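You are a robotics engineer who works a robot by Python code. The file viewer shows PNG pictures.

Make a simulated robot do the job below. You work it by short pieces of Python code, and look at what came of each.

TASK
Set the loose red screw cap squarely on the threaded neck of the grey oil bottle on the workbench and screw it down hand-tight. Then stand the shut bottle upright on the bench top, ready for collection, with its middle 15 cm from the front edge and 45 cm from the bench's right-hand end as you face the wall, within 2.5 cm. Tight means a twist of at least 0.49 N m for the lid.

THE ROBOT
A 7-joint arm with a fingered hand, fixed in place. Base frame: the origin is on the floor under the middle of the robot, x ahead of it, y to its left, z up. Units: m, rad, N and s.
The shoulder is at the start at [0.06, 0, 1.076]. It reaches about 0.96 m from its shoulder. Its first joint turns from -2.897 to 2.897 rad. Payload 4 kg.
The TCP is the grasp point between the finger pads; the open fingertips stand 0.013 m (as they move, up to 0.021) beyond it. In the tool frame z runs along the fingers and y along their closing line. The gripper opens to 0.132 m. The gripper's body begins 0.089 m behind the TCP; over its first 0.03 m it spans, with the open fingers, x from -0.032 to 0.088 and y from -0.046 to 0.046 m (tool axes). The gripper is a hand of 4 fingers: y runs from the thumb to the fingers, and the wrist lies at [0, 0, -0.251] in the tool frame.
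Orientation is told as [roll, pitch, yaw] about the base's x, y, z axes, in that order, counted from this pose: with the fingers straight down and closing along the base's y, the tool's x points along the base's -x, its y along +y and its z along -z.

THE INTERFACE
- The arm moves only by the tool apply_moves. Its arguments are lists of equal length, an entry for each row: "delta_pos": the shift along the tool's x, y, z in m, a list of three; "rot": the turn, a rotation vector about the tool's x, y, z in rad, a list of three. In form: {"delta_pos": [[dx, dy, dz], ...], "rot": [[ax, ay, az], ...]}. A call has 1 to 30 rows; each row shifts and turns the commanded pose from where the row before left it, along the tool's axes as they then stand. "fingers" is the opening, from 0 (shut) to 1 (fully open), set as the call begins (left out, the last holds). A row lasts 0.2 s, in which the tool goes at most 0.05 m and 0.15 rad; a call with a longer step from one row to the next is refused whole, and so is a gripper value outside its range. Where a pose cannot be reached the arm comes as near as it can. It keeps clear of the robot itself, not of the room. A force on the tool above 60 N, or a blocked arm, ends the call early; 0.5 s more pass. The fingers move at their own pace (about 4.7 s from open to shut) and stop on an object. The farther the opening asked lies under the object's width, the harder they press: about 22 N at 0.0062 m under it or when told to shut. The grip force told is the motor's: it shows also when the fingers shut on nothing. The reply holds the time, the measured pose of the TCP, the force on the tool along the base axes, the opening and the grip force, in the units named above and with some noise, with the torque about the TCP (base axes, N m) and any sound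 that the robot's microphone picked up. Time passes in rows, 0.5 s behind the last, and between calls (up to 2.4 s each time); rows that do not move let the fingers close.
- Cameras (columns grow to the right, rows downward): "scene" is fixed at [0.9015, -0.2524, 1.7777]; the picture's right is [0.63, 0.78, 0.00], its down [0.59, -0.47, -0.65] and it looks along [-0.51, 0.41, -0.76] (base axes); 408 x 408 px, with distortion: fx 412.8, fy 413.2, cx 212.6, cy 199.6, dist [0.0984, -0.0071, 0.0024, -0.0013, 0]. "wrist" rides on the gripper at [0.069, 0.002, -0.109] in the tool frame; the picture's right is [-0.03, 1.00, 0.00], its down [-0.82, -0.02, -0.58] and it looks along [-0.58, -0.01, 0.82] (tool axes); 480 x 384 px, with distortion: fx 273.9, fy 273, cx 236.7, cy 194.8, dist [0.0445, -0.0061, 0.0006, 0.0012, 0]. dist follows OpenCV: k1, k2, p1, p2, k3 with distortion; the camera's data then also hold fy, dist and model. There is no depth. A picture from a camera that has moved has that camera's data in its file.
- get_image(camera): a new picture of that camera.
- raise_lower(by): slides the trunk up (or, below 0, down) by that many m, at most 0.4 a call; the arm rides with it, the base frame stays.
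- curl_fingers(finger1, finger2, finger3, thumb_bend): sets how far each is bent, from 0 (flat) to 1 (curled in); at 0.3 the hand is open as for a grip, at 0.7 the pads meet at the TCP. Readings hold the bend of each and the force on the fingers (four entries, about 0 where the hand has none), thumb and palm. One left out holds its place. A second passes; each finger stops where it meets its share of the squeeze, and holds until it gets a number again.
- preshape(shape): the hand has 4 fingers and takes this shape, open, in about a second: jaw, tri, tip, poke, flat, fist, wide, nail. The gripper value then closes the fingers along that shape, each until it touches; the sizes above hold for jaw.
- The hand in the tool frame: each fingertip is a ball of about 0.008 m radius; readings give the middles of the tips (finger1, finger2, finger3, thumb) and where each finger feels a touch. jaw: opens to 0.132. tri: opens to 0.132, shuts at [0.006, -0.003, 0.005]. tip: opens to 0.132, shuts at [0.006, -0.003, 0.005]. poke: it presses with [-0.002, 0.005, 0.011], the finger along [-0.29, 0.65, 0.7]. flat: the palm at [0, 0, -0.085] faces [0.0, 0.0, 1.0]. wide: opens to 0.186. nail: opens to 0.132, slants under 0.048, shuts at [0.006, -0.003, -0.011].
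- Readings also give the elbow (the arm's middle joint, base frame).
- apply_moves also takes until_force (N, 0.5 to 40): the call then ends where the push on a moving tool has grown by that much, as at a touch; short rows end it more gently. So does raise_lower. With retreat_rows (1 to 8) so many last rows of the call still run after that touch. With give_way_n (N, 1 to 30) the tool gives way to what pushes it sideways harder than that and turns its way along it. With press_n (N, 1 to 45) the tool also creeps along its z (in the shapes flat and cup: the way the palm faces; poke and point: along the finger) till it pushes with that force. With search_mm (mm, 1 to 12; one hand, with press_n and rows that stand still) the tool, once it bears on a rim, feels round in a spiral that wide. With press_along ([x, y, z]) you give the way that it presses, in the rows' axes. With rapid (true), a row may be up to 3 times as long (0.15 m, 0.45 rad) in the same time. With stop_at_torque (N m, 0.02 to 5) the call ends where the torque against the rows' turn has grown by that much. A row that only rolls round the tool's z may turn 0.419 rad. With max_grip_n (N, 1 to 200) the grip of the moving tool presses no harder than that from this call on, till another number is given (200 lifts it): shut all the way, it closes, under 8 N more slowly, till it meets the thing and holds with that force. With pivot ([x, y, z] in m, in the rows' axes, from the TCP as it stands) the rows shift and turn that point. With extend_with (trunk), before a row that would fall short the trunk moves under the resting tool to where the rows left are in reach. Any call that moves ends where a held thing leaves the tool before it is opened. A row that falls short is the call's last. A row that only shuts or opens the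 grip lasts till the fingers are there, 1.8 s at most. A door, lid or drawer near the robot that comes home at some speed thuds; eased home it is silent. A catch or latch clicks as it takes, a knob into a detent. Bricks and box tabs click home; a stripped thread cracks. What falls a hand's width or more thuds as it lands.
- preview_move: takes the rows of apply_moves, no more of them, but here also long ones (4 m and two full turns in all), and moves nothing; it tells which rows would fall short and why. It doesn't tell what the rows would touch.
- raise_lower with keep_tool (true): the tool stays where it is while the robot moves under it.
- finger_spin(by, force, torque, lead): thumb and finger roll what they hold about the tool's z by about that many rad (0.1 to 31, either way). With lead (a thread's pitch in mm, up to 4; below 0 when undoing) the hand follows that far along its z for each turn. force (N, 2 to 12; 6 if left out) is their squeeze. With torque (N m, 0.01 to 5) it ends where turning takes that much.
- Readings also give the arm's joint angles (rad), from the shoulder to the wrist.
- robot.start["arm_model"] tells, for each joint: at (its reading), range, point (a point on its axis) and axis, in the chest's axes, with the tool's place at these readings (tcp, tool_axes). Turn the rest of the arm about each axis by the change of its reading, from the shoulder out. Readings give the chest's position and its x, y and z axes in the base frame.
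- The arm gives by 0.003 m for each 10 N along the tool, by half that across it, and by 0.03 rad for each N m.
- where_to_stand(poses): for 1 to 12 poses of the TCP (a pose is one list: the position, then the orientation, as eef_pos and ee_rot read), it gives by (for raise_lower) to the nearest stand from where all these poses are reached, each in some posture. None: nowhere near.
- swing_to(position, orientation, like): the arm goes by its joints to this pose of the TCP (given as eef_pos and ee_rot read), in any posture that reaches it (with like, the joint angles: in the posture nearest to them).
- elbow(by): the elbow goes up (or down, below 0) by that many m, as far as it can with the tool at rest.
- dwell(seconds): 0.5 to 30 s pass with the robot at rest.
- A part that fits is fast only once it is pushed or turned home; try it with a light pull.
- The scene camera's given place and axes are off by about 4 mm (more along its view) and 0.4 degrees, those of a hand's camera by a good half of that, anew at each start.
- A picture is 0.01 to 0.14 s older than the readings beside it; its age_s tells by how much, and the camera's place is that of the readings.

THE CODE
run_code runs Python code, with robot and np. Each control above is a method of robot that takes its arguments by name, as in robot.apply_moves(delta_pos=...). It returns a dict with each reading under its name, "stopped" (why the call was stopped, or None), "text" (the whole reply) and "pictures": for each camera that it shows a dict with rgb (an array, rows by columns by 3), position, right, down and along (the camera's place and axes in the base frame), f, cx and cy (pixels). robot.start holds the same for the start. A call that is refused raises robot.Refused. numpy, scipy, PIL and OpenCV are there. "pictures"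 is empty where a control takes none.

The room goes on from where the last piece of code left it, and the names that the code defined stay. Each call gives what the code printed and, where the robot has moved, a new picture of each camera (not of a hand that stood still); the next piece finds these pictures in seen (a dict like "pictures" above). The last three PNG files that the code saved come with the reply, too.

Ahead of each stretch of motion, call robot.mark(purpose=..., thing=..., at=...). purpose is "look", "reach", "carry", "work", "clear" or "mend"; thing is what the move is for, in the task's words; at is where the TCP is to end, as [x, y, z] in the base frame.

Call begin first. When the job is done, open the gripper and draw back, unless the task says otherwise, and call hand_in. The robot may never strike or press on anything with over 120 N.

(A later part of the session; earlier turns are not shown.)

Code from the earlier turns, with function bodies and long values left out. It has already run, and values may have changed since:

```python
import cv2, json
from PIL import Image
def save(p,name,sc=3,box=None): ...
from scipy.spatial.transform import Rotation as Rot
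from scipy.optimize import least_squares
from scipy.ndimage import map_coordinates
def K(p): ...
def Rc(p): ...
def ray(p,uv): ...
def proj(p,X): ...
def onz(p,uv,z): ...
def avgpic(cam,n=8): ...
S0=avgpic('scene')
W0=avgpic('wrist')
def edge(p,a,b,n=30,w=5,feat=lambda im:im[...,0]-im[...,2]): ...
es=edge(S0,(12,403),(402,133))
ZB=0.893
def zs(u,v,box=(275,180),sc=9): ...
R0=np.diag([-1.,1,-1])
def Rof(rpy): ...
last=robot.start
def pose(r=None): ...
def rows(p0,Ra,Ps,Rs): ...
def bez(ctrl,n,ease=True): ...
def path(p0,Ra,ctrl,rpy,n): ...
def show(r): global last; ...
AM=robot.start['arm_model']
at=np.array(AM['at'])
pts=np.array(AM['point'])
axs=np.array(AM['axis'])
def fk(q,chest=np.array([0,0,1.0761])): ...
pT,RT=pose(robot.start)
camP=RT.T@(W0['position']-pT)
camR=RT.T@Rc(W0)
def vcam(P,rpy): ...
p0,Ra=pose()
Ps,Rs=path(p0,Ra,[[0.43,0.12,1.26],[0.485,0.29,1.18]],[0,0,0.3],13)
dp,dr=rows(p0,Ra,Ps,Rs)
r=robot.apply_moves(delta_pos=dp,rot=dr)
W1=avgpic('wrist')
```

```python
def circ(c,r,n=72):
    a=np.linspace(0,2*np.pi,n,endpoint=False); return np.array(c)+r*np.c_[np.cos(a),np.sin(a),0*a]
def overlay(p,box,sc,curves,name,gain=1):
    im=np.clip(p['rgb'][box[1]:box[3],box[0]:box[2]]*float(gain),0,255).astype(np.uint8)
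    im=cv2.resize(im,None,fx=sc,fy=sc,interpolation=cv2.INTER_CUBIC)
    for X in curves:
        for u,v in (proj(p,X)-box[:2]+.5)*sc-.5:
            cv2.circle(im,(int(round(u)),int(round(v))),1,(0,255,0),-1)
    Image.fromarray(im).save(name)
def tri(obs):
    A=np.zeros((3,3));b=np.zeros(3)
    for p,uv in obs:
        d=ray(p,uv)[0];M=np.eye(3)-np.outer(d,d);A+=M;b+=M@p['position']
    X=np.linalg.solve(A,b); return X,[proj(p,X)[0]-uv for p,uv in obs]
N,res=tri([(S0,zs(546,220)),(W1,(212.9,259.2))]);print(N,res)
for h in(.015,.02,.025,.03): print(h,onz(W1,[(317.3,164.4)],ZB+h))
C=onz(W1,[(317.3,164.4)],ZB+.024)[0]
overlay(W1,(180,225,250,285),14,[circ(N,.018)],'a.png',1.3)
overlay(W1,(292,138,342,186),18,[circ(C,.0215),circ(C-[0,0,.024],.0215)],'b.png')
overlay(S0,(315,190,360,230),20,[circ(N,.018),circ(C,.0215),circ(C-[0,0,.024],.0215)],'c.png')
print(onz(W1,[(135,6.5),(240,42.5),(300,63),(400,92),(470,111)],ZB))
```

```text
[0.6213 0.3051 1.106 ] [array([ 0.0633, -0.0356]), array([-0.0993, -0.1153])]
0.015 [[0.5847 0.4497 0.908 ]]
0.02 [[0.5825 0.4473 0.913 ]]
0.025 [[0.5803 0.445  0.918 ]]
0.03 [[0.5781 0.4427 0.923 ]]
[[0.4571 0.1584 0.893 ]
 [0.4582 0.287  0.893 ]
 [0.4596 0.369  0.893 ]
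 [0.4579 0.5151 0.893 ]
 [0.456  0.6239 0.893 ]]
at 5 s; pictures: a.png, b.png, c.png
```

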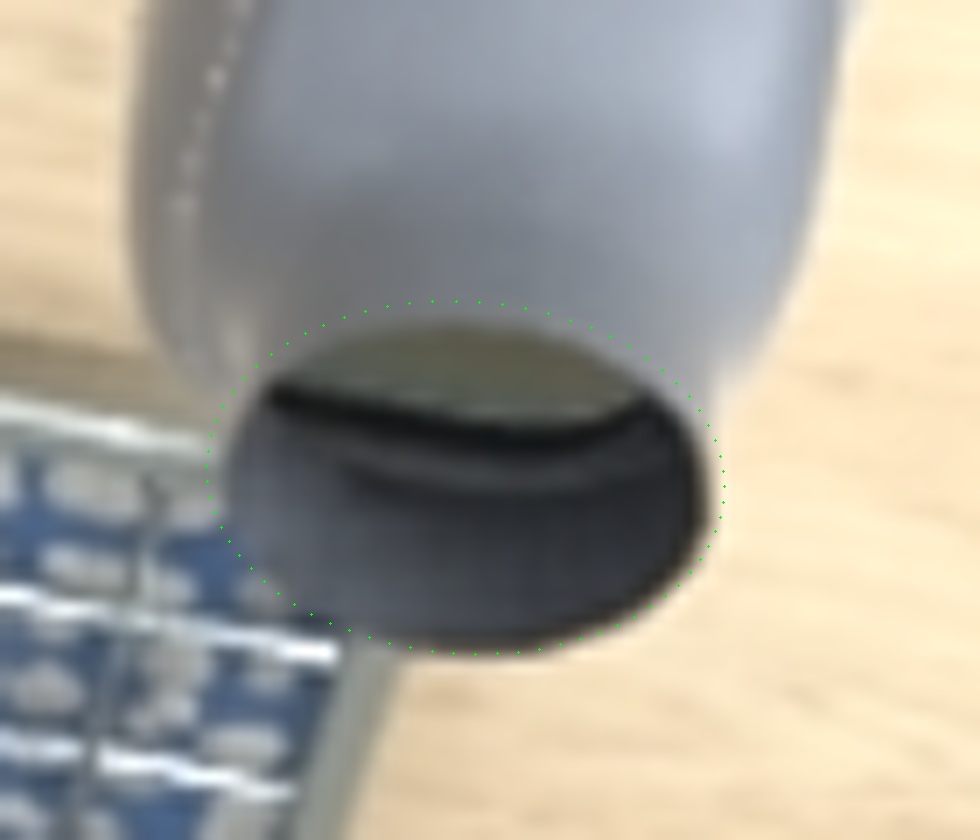

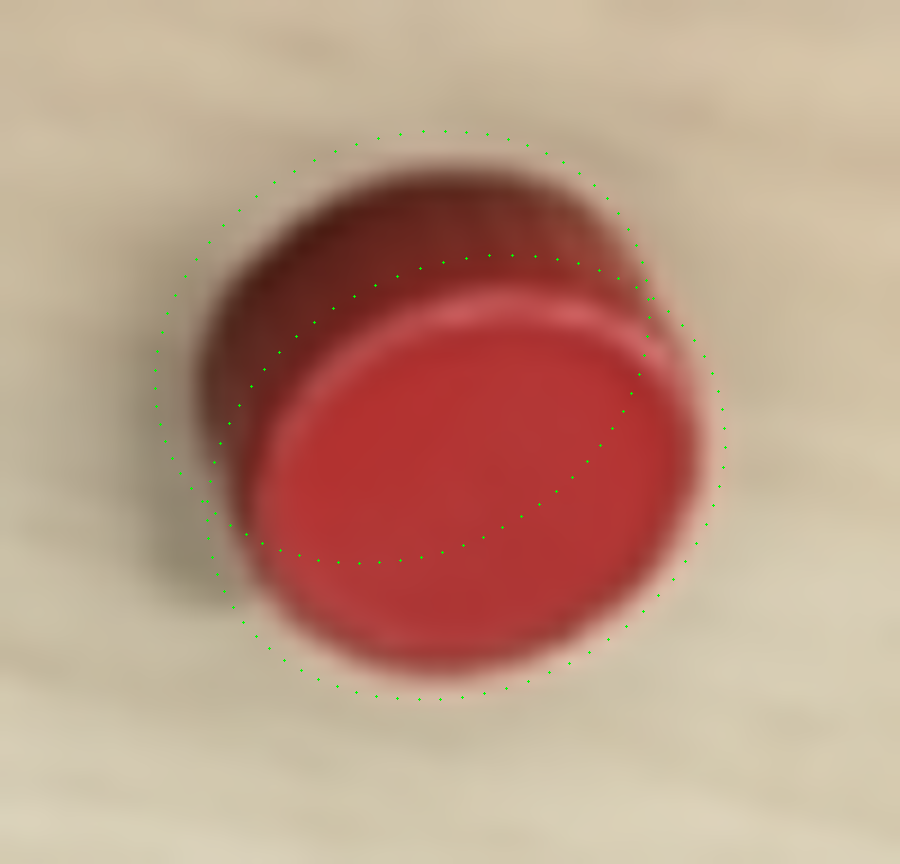

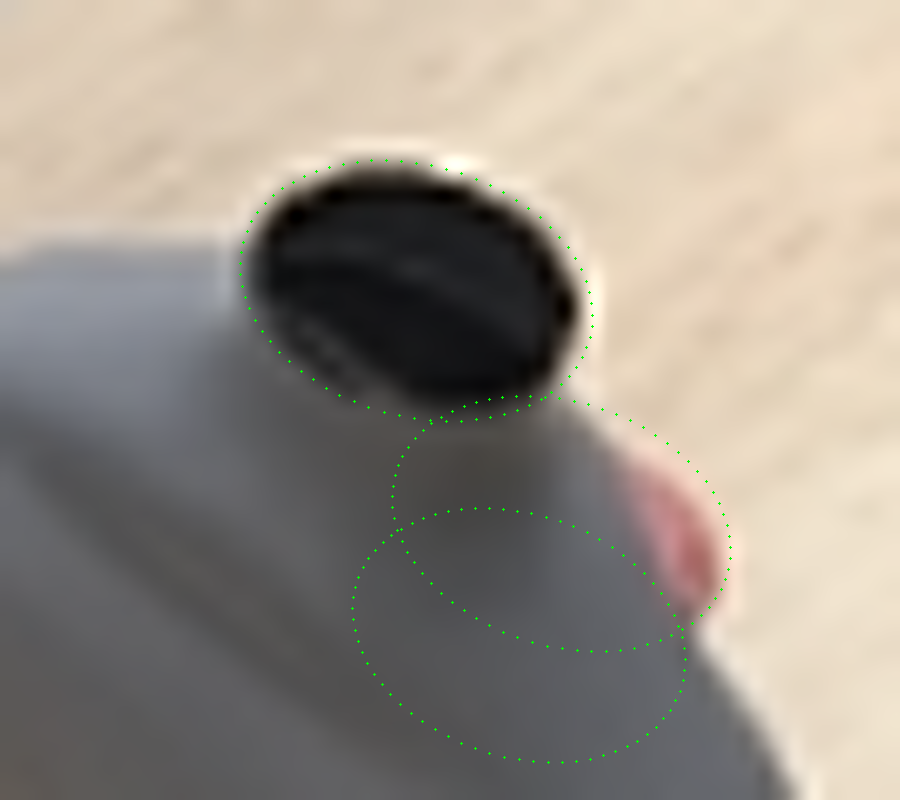

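```python
robot.mark(purpose='reach',thing='red screw cap',at=[0.581,0.446,0.912])
p0,Ra=np.array([0.485,0.29,1.18]),Rof([0,0,0.3])
p0,Ra=pose()
Ps,Rs=path(p0,Ra,[[0.49,0.42,1.13],[0.565,0.44,1.04],[0.579,0.444,0.955]],[0,0,0.7],11)
dp,dr=rows(p0,Ra,Ps,Rs)
pv=robot.preview_move(delta_pos=dp,rot=dr);print(pv['text'])
print(Ps)
if 'row' not in str(pv.get('would fall short')) or 'no row' in str(pv.get('would fall short')):
    r=robot.apply_moves(delta_pos=dp,rot=dr,fingers=0.42);show(r)
    W2=avgpic('wrist');S2=avgpic('scene')
    overlay(W2,(100,60,380,300),4,[circ([0.581,0.446,ZB+.022],.019),circ([0.581,0.446,ZB],.019)],'a.png')
```

```text
every row is in reach
fingertips at the last pose, as now bent (base frame): [[0.517, 0.49, 0.95], [0.545, 0.513, 0.95], [0.64, 0.4, 0.95], [0.613, 0.377, 0.95]]
[[0.4852 0.2998 1.1756]
 [0.4875 0.3206 1.166 ]
 [0.4936 0.3499 1.149 ]
 [0.5031 0.376  1.1287]
 [0.5154 0.3979 1.1051]
 [0.5295 0.4151 1.0788]
 [0.5444 0.4277 1.0504]
 [0.5586 0.4363 1.0202]
 [0.5707 0.4414 0.9883]
 [0.5768 0.4434 0.9663]
 [0.579  0.444  0.955 ]]
t: 7.3
eef_pos: [0.5776, 0.4441, 0.9543]
ee_rot: [0.001, 0.004, 0.697]
wrist_force: [0.5, 0.3, -0.7]
ft_torque: [-0.02, 0.01, -0.01]
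opening: 0.056
finger_force: 0.1
shape: jaw
bend: [0.53, 0.53, 0.53, 0.53]
finger forces: [0.1, 0.1, 0.0, 0.0, 0.0, 0.1]
fingertips: [[0.0183, 0.0349, 0.0051], [-0.0178, 0.0345, 0.0048], [-0.0184, -0.0359, 0.0047], [0.0175, -0.0364, 0.0052]]
joint angles: [-0.504, 1.241, 0.723, 0.66, -0.688, 1.395, -1.342]
elbow: [0.3626, 0.1961, 1.2388]
joints allow a turn about the tool's z of: [4.538, -1.745]
trunk travel left (down, up): [-0.589, 0.001]
chest position: [0.0005, 0.0006, 1.1439]
chest axes: [[1.0, 0.0, -0.0002], [0.0, 1.0, -0.0001], [0.0002, 0.0001, 1.0]]
at 7 s; pictures: scene, wrist, a.png
```

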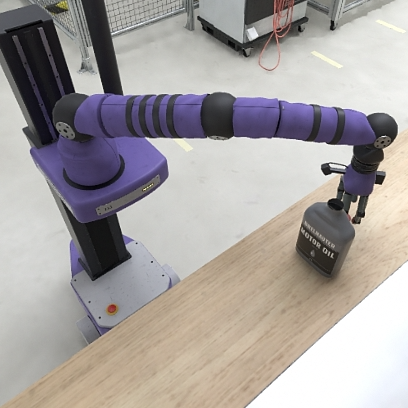

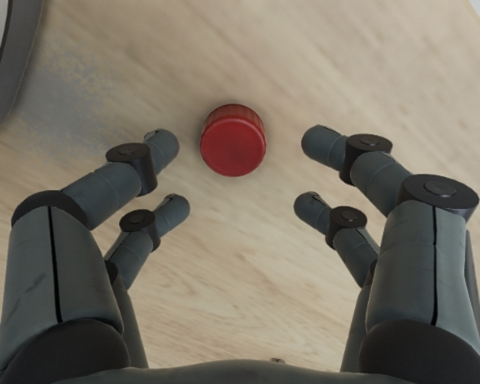

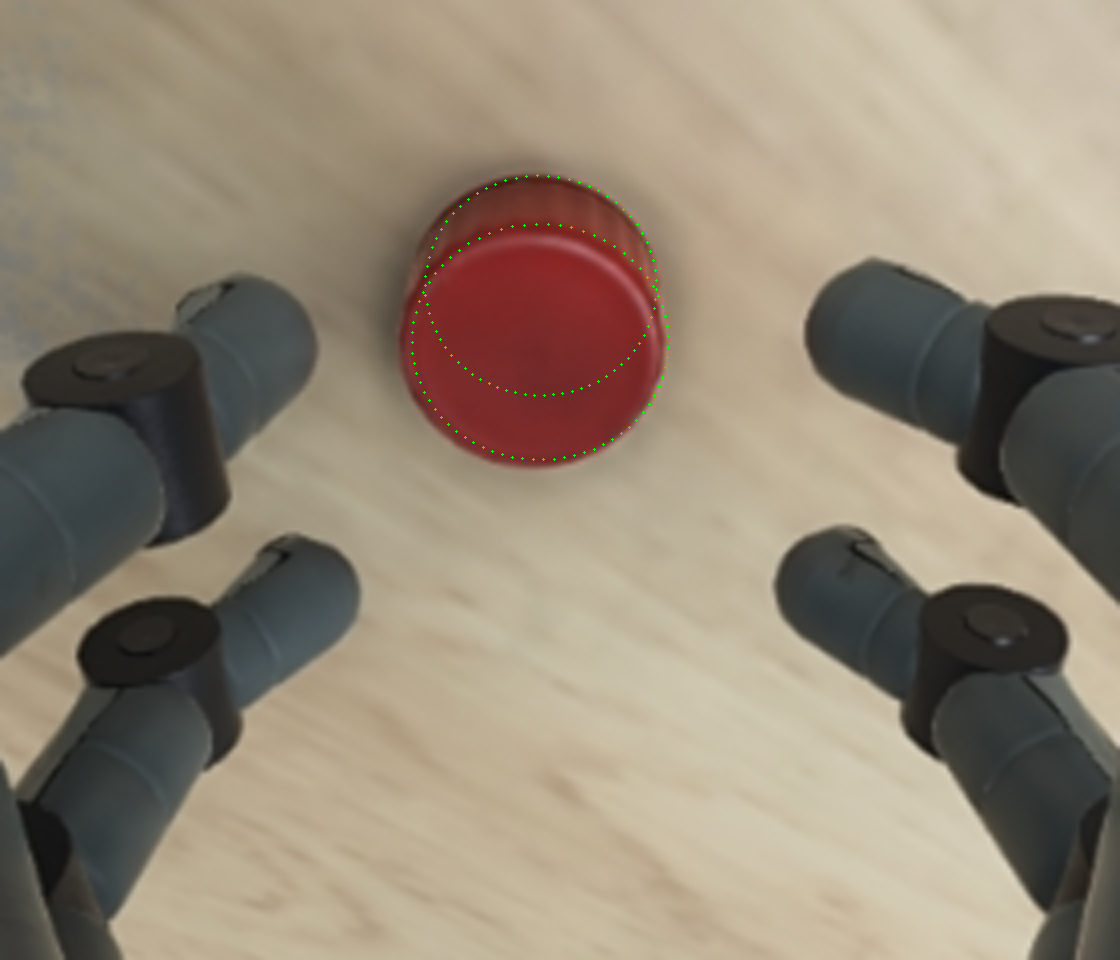

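```python
from scipy.spatial import ConvexHull
def sil(p,c0,rmin,rmax,n=60,feat=None):
    im=p['rgb'].astype(float)
    F=im[...,1] if feat is None else feat(im)
    out=[]
    for a in np.linspace(0,2*np.pi,n,endpoint=False):
        ss=np.arange(rmin,rmax,.05);d=np.array([np.cos(a),np.sin(a)])
        pr=map_coordinates(F,[c0[1]+ss*d[1],c0[0]+ss*d[0]],order=3)
        out.append(np.array(c0)+ss[np.gradient(pr).argmax()]*d)
    return np.array(out)
def hulld(uv,pts_):
    h=ConvexHull(uv); return (pts_@h.equations[:,:2].T+h.equations[:,2]).max(1)
e1=sil(W1,(316.5,161.2),11,18);e2=sil(W2,(233,140),28,41)
def res(x):
    X=np.r_[circ(x[:3],x[3],120),circ(x[:3]+[0,0,x[4]],x[3],120)]
    return np.r_[hulld(proj(W1,X),e1),hulld(proj(W2,X),e2)]
o=least_squares(res,[.581,.446,ZB,.019,.022],loss='soft_l1',f_scale=.3,x_scale=.001);print(o.x,np.std(o.fun))
p,R=pose()
def sph(c,r,cam):
    d=c-cam['position'];d/=np.linalg.norm(d);a=np.cross(d,[0,0,1]);a/=np.linalg.norm(a);b=np.cross(d,a)
    t=np.linspace(0,2*np.pi,60);return c+r*(np.outer(np.cos(t),a)+np.outer(np.sin(t),b))
overlay(W2,(130,90,350,240),6,[sph(p+R@np.array(t),.008,W2) for t in last['fingertips']]+[circ(o.x[:3],o.x[3]),circ(o.x[:3]+[0,0,o.x[4]],o.x[3])],'a.png',1.3)
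```

```text
[0.5792 0.4433 0.9008 0.0186 0.0221] 0.6638069963411749
at 7 s; pictures: a.png
```

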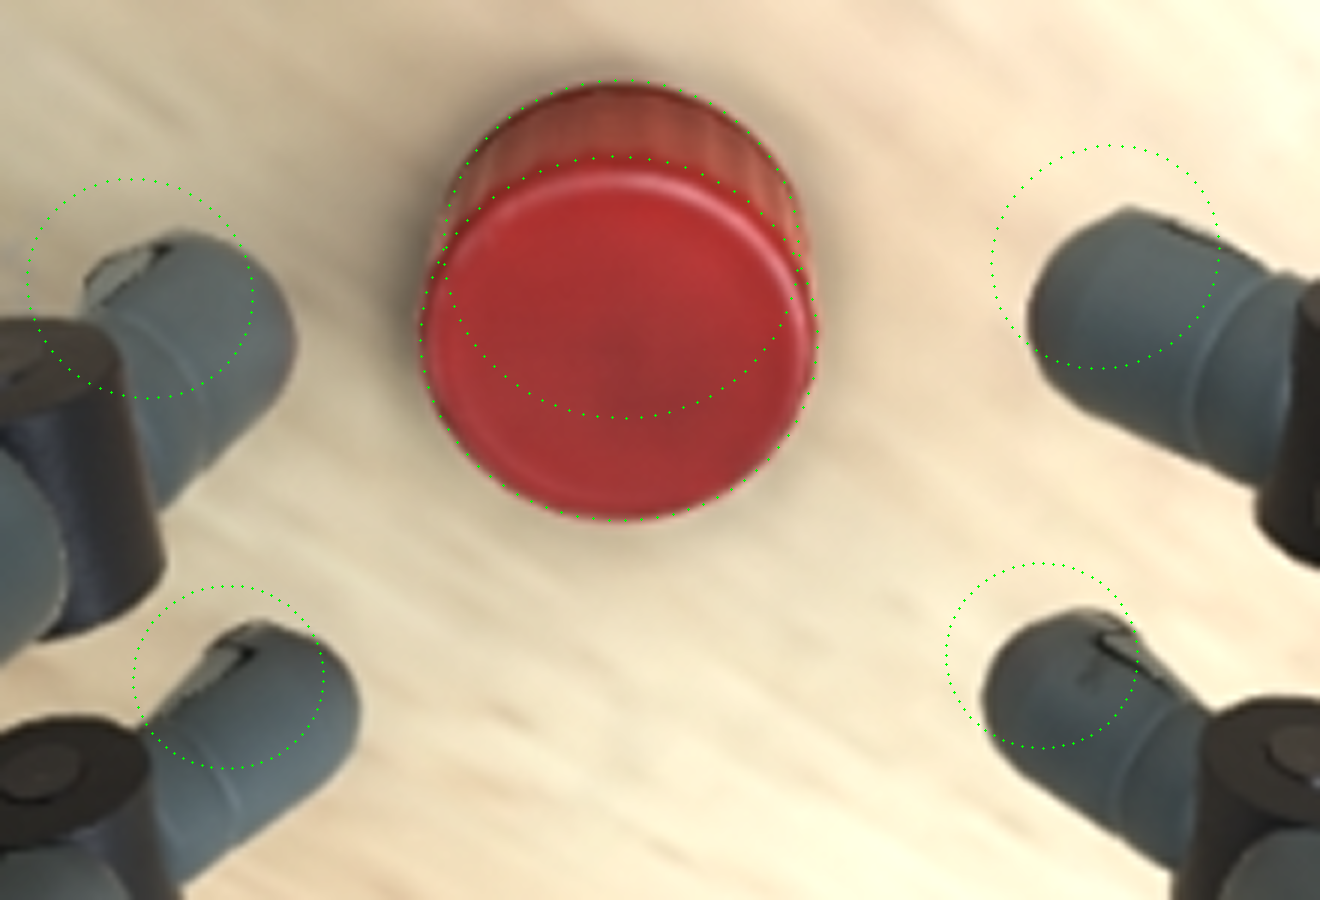

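```python
T0=pose(robot.start);T2=pose()
def toolof(W):
    R=Rc(W)@np.linalg.inv(camR); u,_,vt=np.linalg.svd(R);R=u@vt
    return W['position']-R@camP,R
def tipedges(W,tips,off=(7,7.5)):
    p,R=toolof(W);out=[]
    F=W['rgb'][...,0].astype(float)
    for t in tips:
        c=p+R@np.array(t);uv=proj(W,c)[0]+off;rp=.008*274/((c-W['position'])@W['along'])
        a0=0 if t[1]<0 else np.pi; sg=1 if t[1]<0 else -1
        E=[]
        for a in a0+sg*np.radians(np.linspace(-75,25,11)):
            ss=np.arange(rp-5,rp+6,.05);d=np.array([np.cos(a),np.sin(a)])
            pr=map_coordinates(F,[uv[1]+ss*d[1],uv[0]+ss*d[0]],order=3)
            E.append(uv+ss[np.gradient(pr).argmax()]*d)
        out.append((c,np.array(E)))
    return out
tips2=last['fingertips']
TE=[(W0,tipedges(W0,robot.start['fingertips'])),(W2,tipedges(W2,tips2))]
def rect(p,x0,x1,y0,y1,z,st=.001):
    xs=np.arange(x0,x1,st);ys=np.arange(y0,y1,st);Xg,Yg=np.meshgrid(xs,ys,indexing='ij')
    uv=proj(p,np.c_[Xg.ravel(),Yg.ravel(),np.full(Xg.size,z)]).reshape(*Xg.shape,2).astype(np.float32)
    return cv2.remap(p['rgb'].astype(np.float32),uv[...,0],uv[...,1],cv2.INTER_CUBIC)
def hp(im):
    g=im.mean(2);return cv2.GaussianBlur(g,(0,0),1.5)-cv2.GaussianBlur(g,(0,0),10)
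box=(0.44,0.80,-0.35,0.75)
views={'S0':S0,'W0':W0,'W1':W1,'W2':W2}
RI={k:rect(v,*box,ZB) for k,v in views.items()}
Image.fromarray(np.clip(np.vstack([128+12*hp(v) for v in RI.values()]),0,255).astype(np.uint8)).save('a.png')
im=cv2.resize(W2['rgb'].astype(np.uint8),None,fx=3,fy=3,interpolation=cv2.INTER_CUBIC)
im0=cv2.resize(W0['rgb'].astype(np.uint8),None,fx=3,fy=3,interpolation=cv2.INTER_CUBIC)
for I,(W,te) in zip((im0,im),TE):
    for c,E in te:
        for u,v in (E+.5)*3-.5: cv2.circle(I,(int(round(u)),int(round(v))),1,(0,255,0),-1)
Image.fromarray(np.vstack([im0[330:730],im[330:730]])).save('b.png')
```

```text
at 7 s; pictures: a.png, b.png
```

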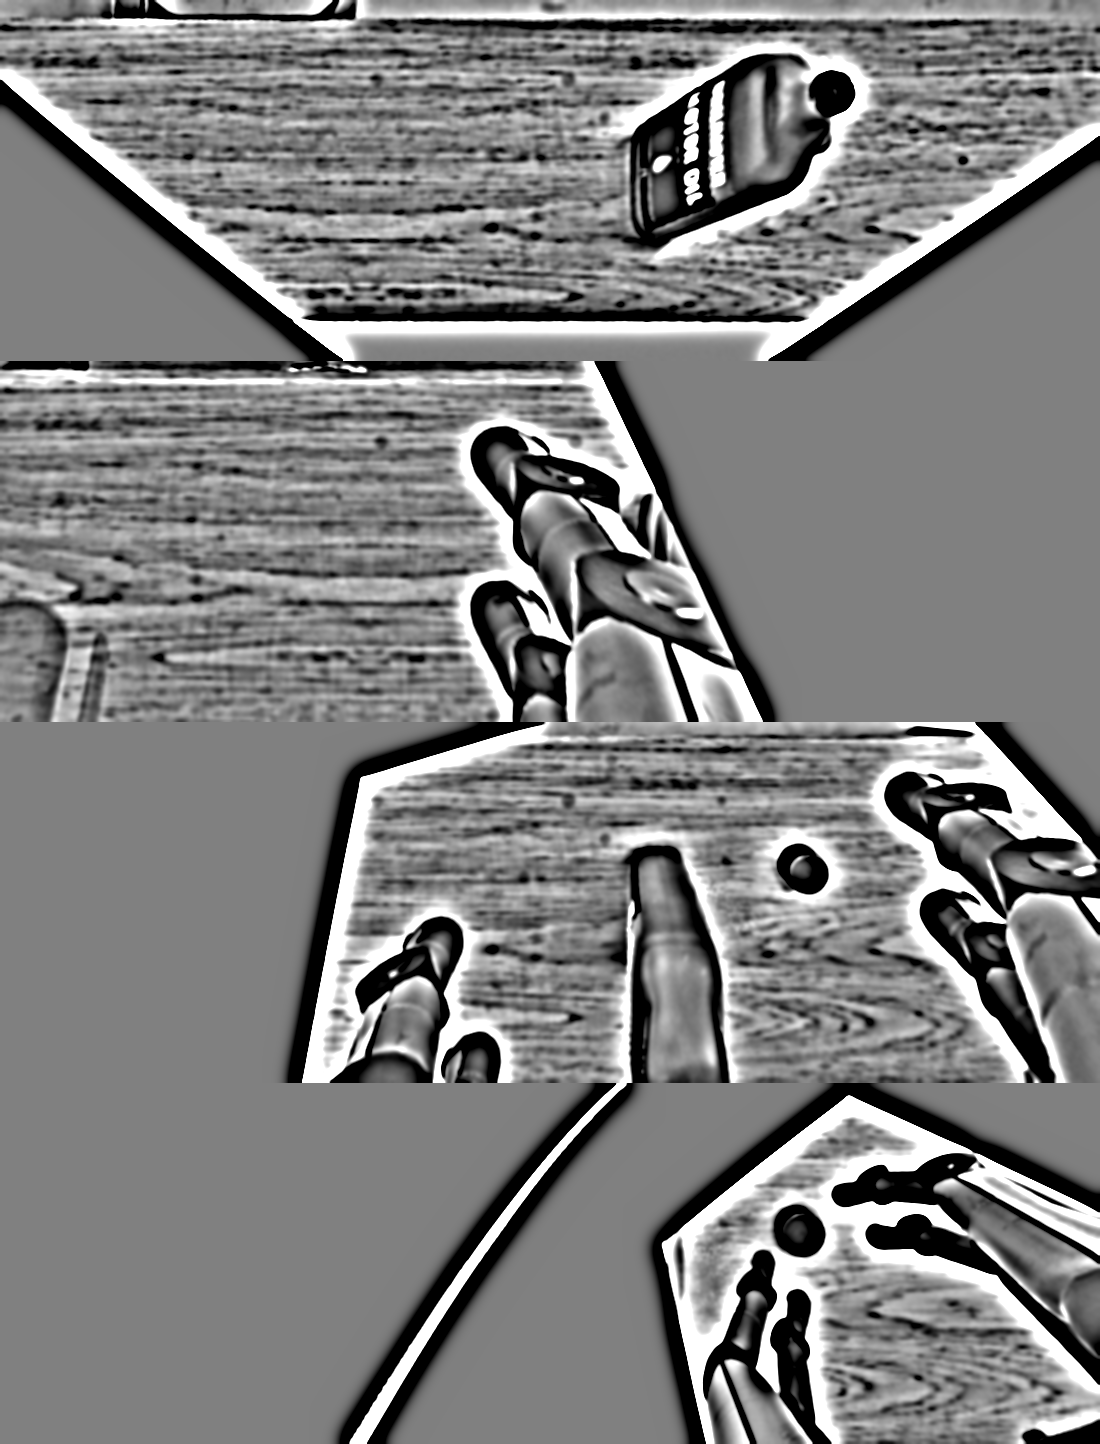

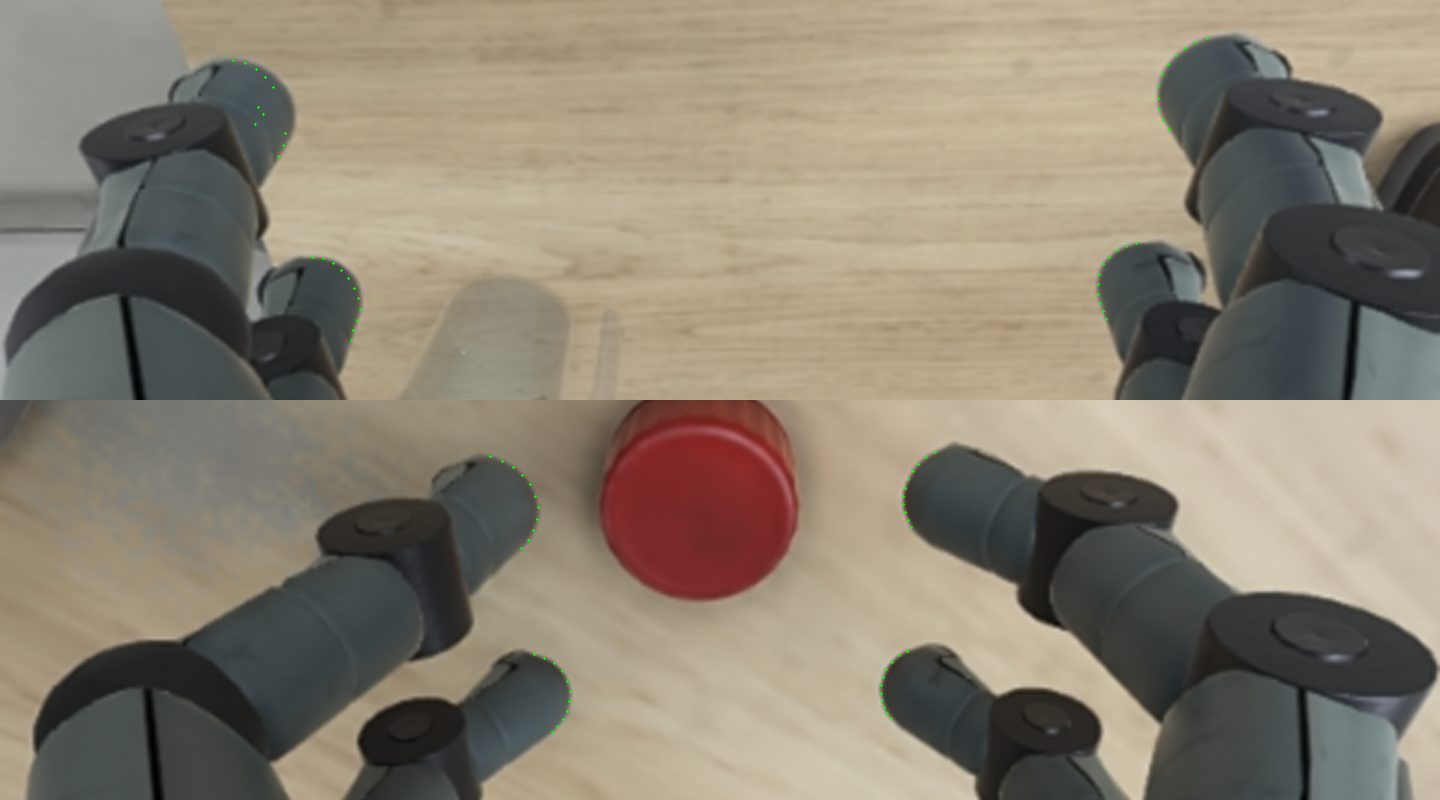

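```python
def hp(im):
    g=im.mean(2);return cv2.GaussianBlur(g,(0,0),1.5)-cv2.GaussianBlur(g,(0,0),5)
H={k:hp(v) for k,v in RI.items()}
def matches(a,b,hw=20,sr=12):
    A,B=H[a],H[b];out=[]
    for i in range(hw+sr+22,A.shape[0]-hw-sr,16):
        for j in range(hw+sr,A.shape[1]-hw-sr,16):
            t=A[i-hw:i+hw+1,j-hw:j+hw+1];w=B[i-hw-sr:i+hw+sr+1,j-hw-sr:j+hw+sr+1]
            if np.abs(t).max()>14 or t.std()<.5: continue
            m=cv2.matchTemplate(w,t,cv2.TM_CCOEFF_NORMED);u,v=np.unravel_index(m.argmax(),m.shape)
            if m.max()<.85 or min(u,v)<1 or max(u,v)>2*sr-1: continue
            if np.abs(w[u:u+2*hw+1,v:v+2*hw+1]).max()>14: continue
            cv=m[u,v-1]-2*m[u,v]+m[u,v+1]
            if cv>-.02: continue
            du=.5*(m[u-1,v]-m[u+1,v])/(m[u-1,v]-2*m[u,v]+m[u+1,v]);dv=.5*(m[u,v-1]-m[u,v+1])/cv
            Xa=[box[0]+i*.001,box[2]+j*.001,.893];Xb=[Xa[0]+(u+du-sr)*.001,Xa[1]+(v+dv-sr)*.001,.893]
            out.append(np.r_[proj(views[a],Xa)[0],proj(views[b],Xb)[0]])
    return np.array(out)
MM={k:matches(*k) for k in[('S0','W0'),('S0','W1'),('W0','W1'),('W1','W2'),('S0','W2')]}
print({k:len(v) for k,v in MM.items()});MM={k:v for k,v in MM.items() if len(v)}
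def corr(p,x):
    q=dict(p);R=Rc(p);q['position']=p['position']+R@x[:3];M=R@Rot.from_rotvec(x[3:6]).as_matrix();q['right'],q['down'],q['along']=M.T;return q
en1=sil(W1,(212.9,259.2),10,20,feat=lambda im:im[...,2]);en0=sil(S0,zs(546,220),4.5,10)
def res(x,full=False):
    xw,xs=x[:6],x[6:12];zb,rt=x[12:14];cx,cy,cr,ch=x[14:18];n=x[18:22]
    V={k:corr(v,xs if k[0]=='S' else xw+x[22+6*int(k[1]):28+6*int(k[1])]) for k,v in views.items()}
    out={}
    for (a,b),m in MM.items(): out[a+b]=((onz(V[a],m[:,:2],zb)-onz(V[b],m[:,2:],zb))[:,:2]/[.0006,.001]).ravel()
    t=[]
    for W,te in TE:
        Wc=corr(W,xw)
        for c,E in te: t+=list((np.linalg.norm(np.cross(ray(Wc,E),c-Wc['position']),axis=1)-rt)/.0005)
    out['tips']=np.array(t)
    X=np.r_[circ([cx,cy,zb],cr,120),circ([cx,cy,zb+ch-.001],cr,120),circ([cx,cy,zb+ch],cr-.001,120)]
    out['cap']=np.r_[hulld(proj(V['W1'],X),e1),hulld(proj(V['W2'],X),e2)]/.8
    X=circ(n[:3],n[3],120)
    out['neck']=np.r_[hulld(proj(V['W1'],X),en1),hulld(proj(V['S0'],X),en0)]/.8
    out['prior']=np.r_[xw/([.0025]*3+[.004]*3),xs/[.004,.004,.007,.007,.007,.007],x[22:]/(([.0003]*3+[.0007]*3)*3)]
    return out if full else np.concatenate(list(out.values()))
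x0=np.r_[np.zeros(12),.893,.008,.58,.445,.019,.022,.622,.305,1.106,.017,np.zeros(18)]
o=least_squares(res,x0,loss='soft_l1',f_scale=1.5,x_scale=.001);x=o.x
sd=np.sqrt(np.diag(np.linalg.inv(o.jac.T@o.jac)))
for nme,sl in(('wrist',slice(0,6)),('scene',slice(6,12)),('zb,rt',slice(12,14)),('cap',slice(14,18)),('neck',slice(18,22))): print(nme,x[sl],sd[sl])
print(x[22:])
print({k:round(float(np.median(np.abs(v))),2) for k,v in res(x,True).items()})
XW,XS=x[:6].copy(),x[6:12].copy();ZB=x[12];CAP=x[14:18].copy();NECK=x[18:22].copy()
print(onz(corr(S0,XS),es[::5],ZB));print(onz(corr(W0,XW),[(52.3,105.5),(62.5,131.5),(139,316)],ZB))
```

```text
{('S0', 'W0'): 136, ('S0', 'W1'): 153, ('W0', 'W1'): 15, ('W1', 'W2'): 48, ('S0', 'W2'): 10}
wrist [-0.0035 -0.0019 -0.002  -0.0042 -0.006  -0.0009] [0.0002 0.0002 0.0005 0.001  0.001  0.001 ]
scene [-0.0042  0.002  -0.0028  0.0032  0.0004  0.0017] [0.0014 0.0015 0.0011 0.0014 0.0014 0.0008]
zb,rt [0.8987 0.0079] [0.0007 0.0001]
cap [0.5812 0.4391 0.0191 0.0226] [0.0005 0.0005 0.0002 0.0007]
neck [0.6204 0.2997 1.1101 0.017 ] [0.0006 0.0004 0.0007 0.0001]
[-0.     -0.     -0.     -0.0002 -0.      0.0002 -0.      0.0008  0.0002
 -0.0003 -0.0007 -0.0003  0.0002 -0.0004 -0.0001  0.0002  0.0003 -0.0001]
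{'S0W0': 0.13, 'S0W1': 0.15, 'W0W1': 0.16, 'W1W2': 0.15, 'S0W2': 0.26, 'tips': 0.99, 'cap': 0.21, 'neck': 0.15, 'prior': 0.39}
[[ 0.4569 -0.4029  0.8987]
 [ 0.4573 -0.267   0.8987]
 [ 0.4573 -0.1035  0.8987]
 [ 0.4585  0.0934  0.8987]
 [ 0.459   0.3299  0.8987]
 [ 0.4597  0.6121  0.8987]]
[[ 0.4563 -0.4979  0.8987]
 [ 0.5047 -0.4998  0.8987]
 [ 1.1265 -0.5011  0.8987]]
at 7 s; pictures: none, as the robot has not moved
```

```python
robot.mark(purpose='reach',thing='red screw cap',at=[0.581,0.439,0.917])
cmdP,cmdR=Ps[-1].copy(),Rs[-1].copy()
p0,Ra=pose()
Ps,Rs=path(p0,Ra,[[0.581,0.4392,0.94],[0.5812,0.4392,0.9175]],[0,0,0.7],4)
dp,dr=rows(p0,Ra,Ps,Rs)
r=robot.apply_moves(delta_pos=dp,rot=dr,fingers=0.30);show(r)
if r['stopped'] is None and np.linalg.norm(np.array(r['eef_pos'])-Ps[-1])<.003:
    r=robot.apply_moves(delta_pos=[[0,0,0]],rot=[[0,0,0]],fingers=0.0);show(r)
W3=avgpic('wrist');save(W3,'a.png',6,(130,90,350,260))
```

```text
t: 8.6
eef_pos: [0.5831, 0.4399, 0.9182]
ee_rot: [0.001, -0.005, 0.707]
wrist_force: [-1.2, -0.5, -0.4]
ft_torque: [0.0, -0.01, 0.01]
opening: 0.0391
finger_force: 0.0
shape: jaw
bend: [0.58, 0.59, 0.58, 0.58]
finger forces: [0.0, 0.0, 0.0, 0.0, 0.0, 0.1]
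fingertips: [[0.018, 0.0268, 0.0046], [-0.0173, 0.0267, 0.005], [-0.0179, -0.0272, 0.0041], [0.018, -0.0284, 0.0052]]
joint angles: [-0.48, 1.269, 0.707, 0.721, -0.696, 1.306, -1.337]
elbow: [0.3669, 0.1868, 1.2282]
joints allow a turn about the tool's z of: [4.538, -1.745]
trunk travel left (down, up): [-0.589, 0.001]
chest position: [0.0005, 0.0006, 1.1439]
chest axes: [[1.0, 0.0, -0.0002], [0.0, 1.0, -0.0001], [0.0002, 0.0001, 1.0]]
t: 9.9
eef_pos: [0.583, 0.44, 0.9183]
ee_rot: [0.0, -0.007, 0.705]
wrist_force: [0.0, 0.5, 0.6]
mean force: [-0.08, 0.07, 0.17]
ft_torque: [-0.01, 0.01, 0.0]
opening: 0.0208
finger_force: 14.9
shape: jaw
bend: [0.65, 0.65, 0.66, 0.64]
finger forces: [15.7, 14.3, 14.8, 0.1, 13.8, 0.0]
fingertips: [[0.018, 0.0176, 0.0039], [-0.0177, 0.0161, 0.0038], [-0.0176, -0.0161, 0.0038], [0.0192, -0.0159, 0.0041]]
touch: [[0.015, 0.0127, 0.0044], [-0.0148, 0.0134, 0.0039], [-0.0144, -0.0119, 0.004], [0.0153, -0.011, 0.003]]
joint angles: [-0.48, 1.269, 0.707, 0.723, -0.696, 1.306, -1.337]
elbow: [0.3669, 0.1868, 1.2282]
joints allow a turn about the tool's z of: [4.538, -1.745]
trunk travel left (down, up): [-0.589, 0.001]
chest position: [0.0005, 0.0006, 1.1439]
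chest axes: [[1.0, 0.0, -0.0002], [0.0, 1.0, -0.0001], [0.0002, 0.0001, 1.0]]
at 10 s; pictures: scene, wrist, a.png
```

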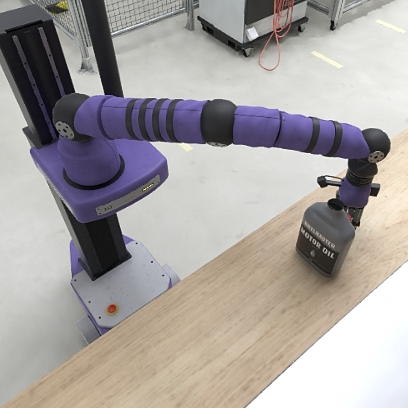

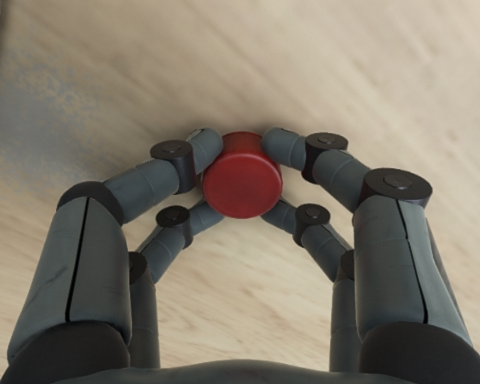

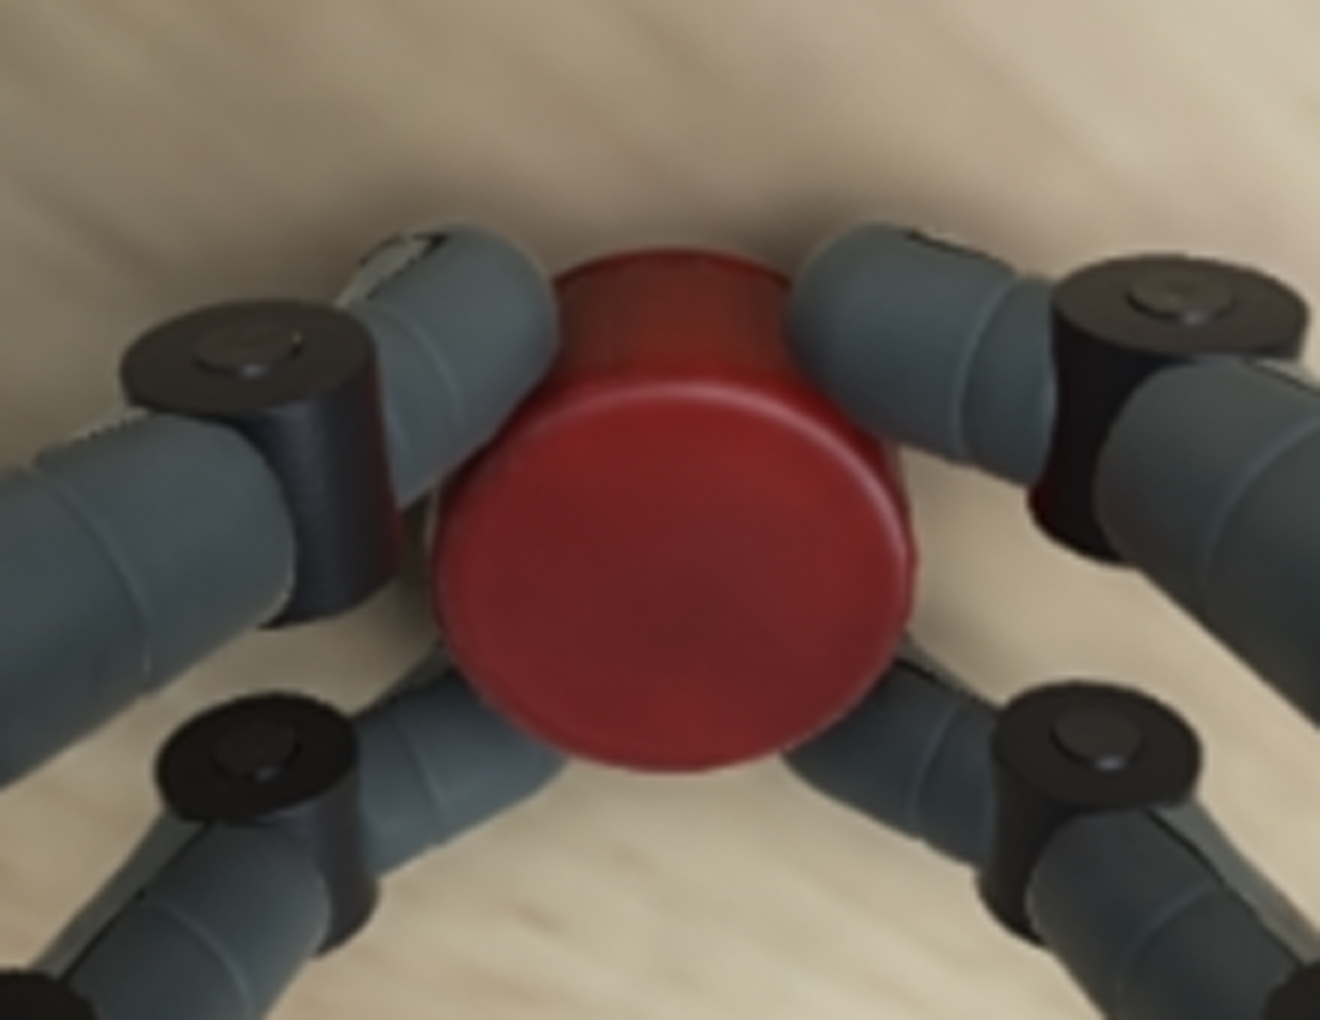

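```python
def capfit(W,name=None):
    Wc=corr(W,XW);p,R=toolof(W)
    im=W['rgb'].astype(float)
    E=sil(W,(242.3,180),28,52,n=120,feat=lambda im:im[...,1]/(im[...,0]+1))
    a=np.degrees(np.linspace(0,2*np.pi,120,endpoint=False))
    E=E[(a<=186)|(a>=352)|((a>=252)&(a<=288))]
    def model(x):
        Rt=Rot.from_rotvec([x[3],x[4],0]).as_matrix()
        L=[circ([0,0,0],x[5]-.001,120),circ([0,0,.001],x[5],120),circ([0,0,x[6]],x[5],120)]
        return [(l@Rt.T+x[:3])@R.T+p for l in L]
    f=lambda x:np.r_[hulld(proj(Wc,np.vstack(model(x))),E)/.4,(x[5]-.0191)/.0001,(x[6]-.0226)/.0005]
    o=least_squares(f,[0,0,-.003,0,0,.0191,.0226],loss='soft_l1',x_scale=.001)
    if name: overlay(Wc,(170,90,320,240),7,model(o.x),name,1.5)
    return o.x,np.median(np.abs(o.fun))
print(capfit(W3,'a.png'))
cmdP,cmdR=np.array([0.583,0.440,0.9183]),Rof([0.001,-0.005,0.706])
Ps,Rs=path(cmdP,cmdR,[[0.583,0.44,1.0],[0.53,0.42,1.16],[0.57,0.37,1.17],[0.6204,0.2997,1.155]],[0,0,2.1],13)
print(np.c_[Ps,np.linalg.norm(Ps+[0,0,.251]-[0.06,0,1.144],axis=1),np.linalg.norm(Ps[:,:2]-NECK[:2],axis=1),[Rot.from_matrix(R@R0).as_euler('xyz')[2] for R in Rs]])
dp,dr=rows(cmdP,cmdR,Ps,Rs);print(np.linalg.norm(dr,axis=1).max())
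print(robot.preview_move(delta_pos=dp,rot=dr)['text'])
```

```text
(array([-0.0018,  0.0001, -0.0043, -0.0142,  0.1399,  0.0191,  0.0228]), np.float64(0.6377549448069075))
[[0.5827 0.4399 0.9286 0.6841 0.1452 0.7482]
 [0.581  0.4391 0.949  0.6837 0.1448 0.8327]
 [0.577  0.4367 0.9795 0.6823 0.1437 0.9595]
 [0.5724 0.433  1.0098 0.6809 0.1417 1.0862]
 [0.5679 0.4277 1.0398 0.68   0.1383 1.2129]
 [0.5642 0.4203 1.0695 0.6797 0.1331 1.3396]
 [0.5622 0.4101 1.0985 0.6802 0.1248 1.4664]
 [0.5637 0.3955 1.1256 0.6814 0.1113 1.5931]
 [0.5713 0.375  1.147  0.683  0.0899 1.7198]
 [0.5853 0.35   1.1577 0.6845 0.0613 1.8465]
 [0.6026 0.3246 1.1589 0.6859 0.0306 1.9733]
 [0.6145 0.3079 1.1566 0.6869 0.0101 2.0578]
 [0.6204 0.2997 1.155  0.6874 0.     2.1   ]]
0.12672775129233652
every row is in reach
fingertips at the last pose, as now bent (base frame): [[0.614, 0.276, 1.151], [0.597, 0.307, 1.151], [0.624, 0.323, 1.151], [0.643, 0.292, 1.151]]
at 10 s; pictures: scene, wrist, a.png
```

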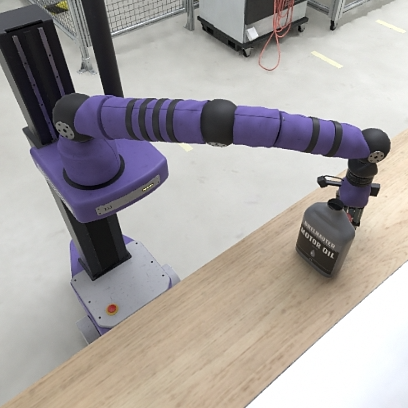

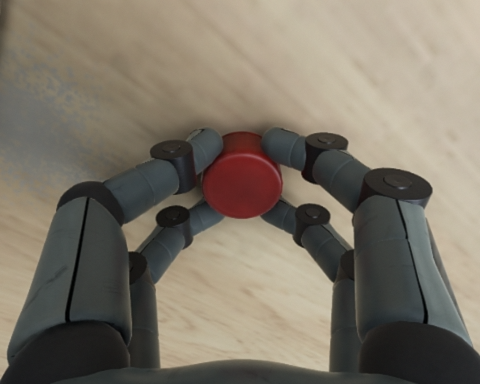

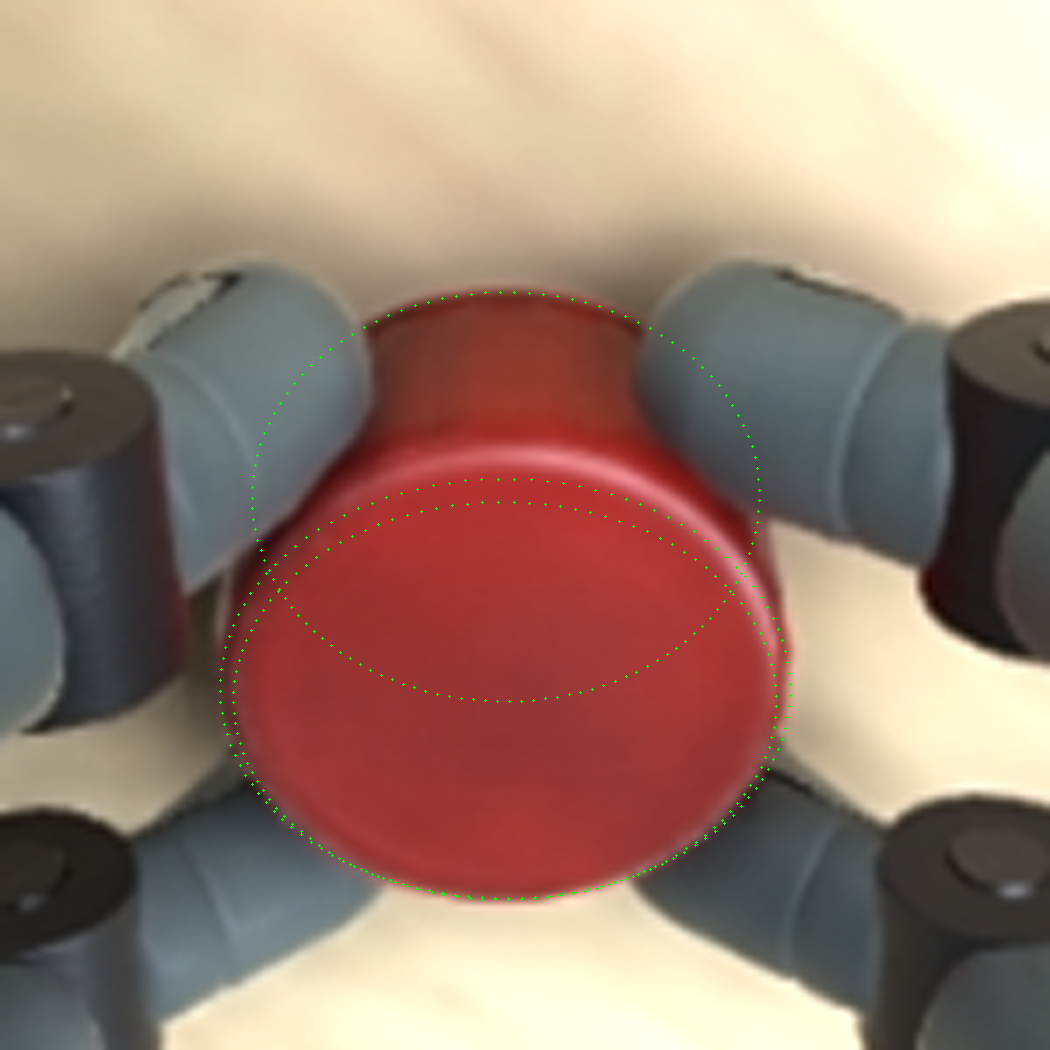

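```python
def ridge(W,c0,rmin,rmax,angs):
    F=W['rgb'][...,1].astype(float);out=[]
    for a in np.radians(angs):
        ss=np.arange(rmin,rmax,.05);d=np.array([np.cos(a),np.sin(a)*c0[2]])
        pr=map_coordinates(F,[c0[1]+ss*d[1],c0[0]+ss*d[0]],order=3);out.append(np.array(c0[:2])+ss[pr.argmax()]*d)
    return np.array(out)
lum=lambda im:im@[.3,.59,.11]
def capobs(W):
    E=sil(W,(242.3,180),30,52,n=120,feat=lum);a=np.arange(120)*3
    E=E[(a<=18)|((a>=66)&(a<=114))|(a>=352)|((a>=255)&(a<=285))|((a>=153)&(a<=165))]
    return E,ridge(W,(242,186,.85),33,41,np.arange(235,345,5))
E3,G3=capobs(W3)
E2=sil(W2,(233,140),28,41,feat=lum);G2=ridge(W2,(233,147,.92),27,33,np.arange(235,345,5))
def capmodel(pz,sh,p,R):
    r,h,f=sh;Rt=Rot.from_rotvec([pz[3],pz[4],0]).as_matrix()
    L=[circ([0,0,f*(1-np.cos(t))],r-f+f*np.sin(t),120) for t in(0.6,1.0,1.3,1.57)]+[circ([0,0,h],r,120)]
    return [(l@Rt.T+pz[:3])@R.T+p for l in L]
def f(x):
    out=[]
    for W,E,G,m in((W2,E2,G2,capmodel([0,0,0,0,0],x[:3],x[3:6],R0)),(W3,E3,G3,capmodel(x[6:],x[:3],*toolof(W3)))):
        Wc=corr(W,XW);out+=[hulld(proj(Wc,np.vstack(m)),E)/.3,hulld(proj(Wc,m[0]),G)/.3]
    return np.r_[np.concatenate(out),(x[5]-x[1]-ZB)/.0005]
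o=least_squares(f,[.019,.0226,.0015,.581,.439,.921,0,0,-.003,0,0],loss='soft_l1',x_scale=.001)
print(o.x,np.median(np.abs(o.fun)),np.sqrt(np.diag(np.linalg.inv(o.jac.T@o.jac))))
SH=o.x[:3].copy();PZ=o.x[6:].copy()
m=capmodel(PZ,SH,*toolof(W3));overlay(corr(W3,XW),(170,90,320,240),7,[m[0],m[3],m[4]],'a.png',1.5)
```

```text
[ 0.0192  0.0238  0.0034  0.5819  0.4394  0.9225 -0.      0.0002 -0.0047
  0.0127 -0.0115] 0.2757581254957131 [0.0001 0.0002 0.0002 0.0002 0.0001 0.0005 0.0002 0.     0.0004 0.0061
 0.0037]
at 10 s; pictures: a.png
```

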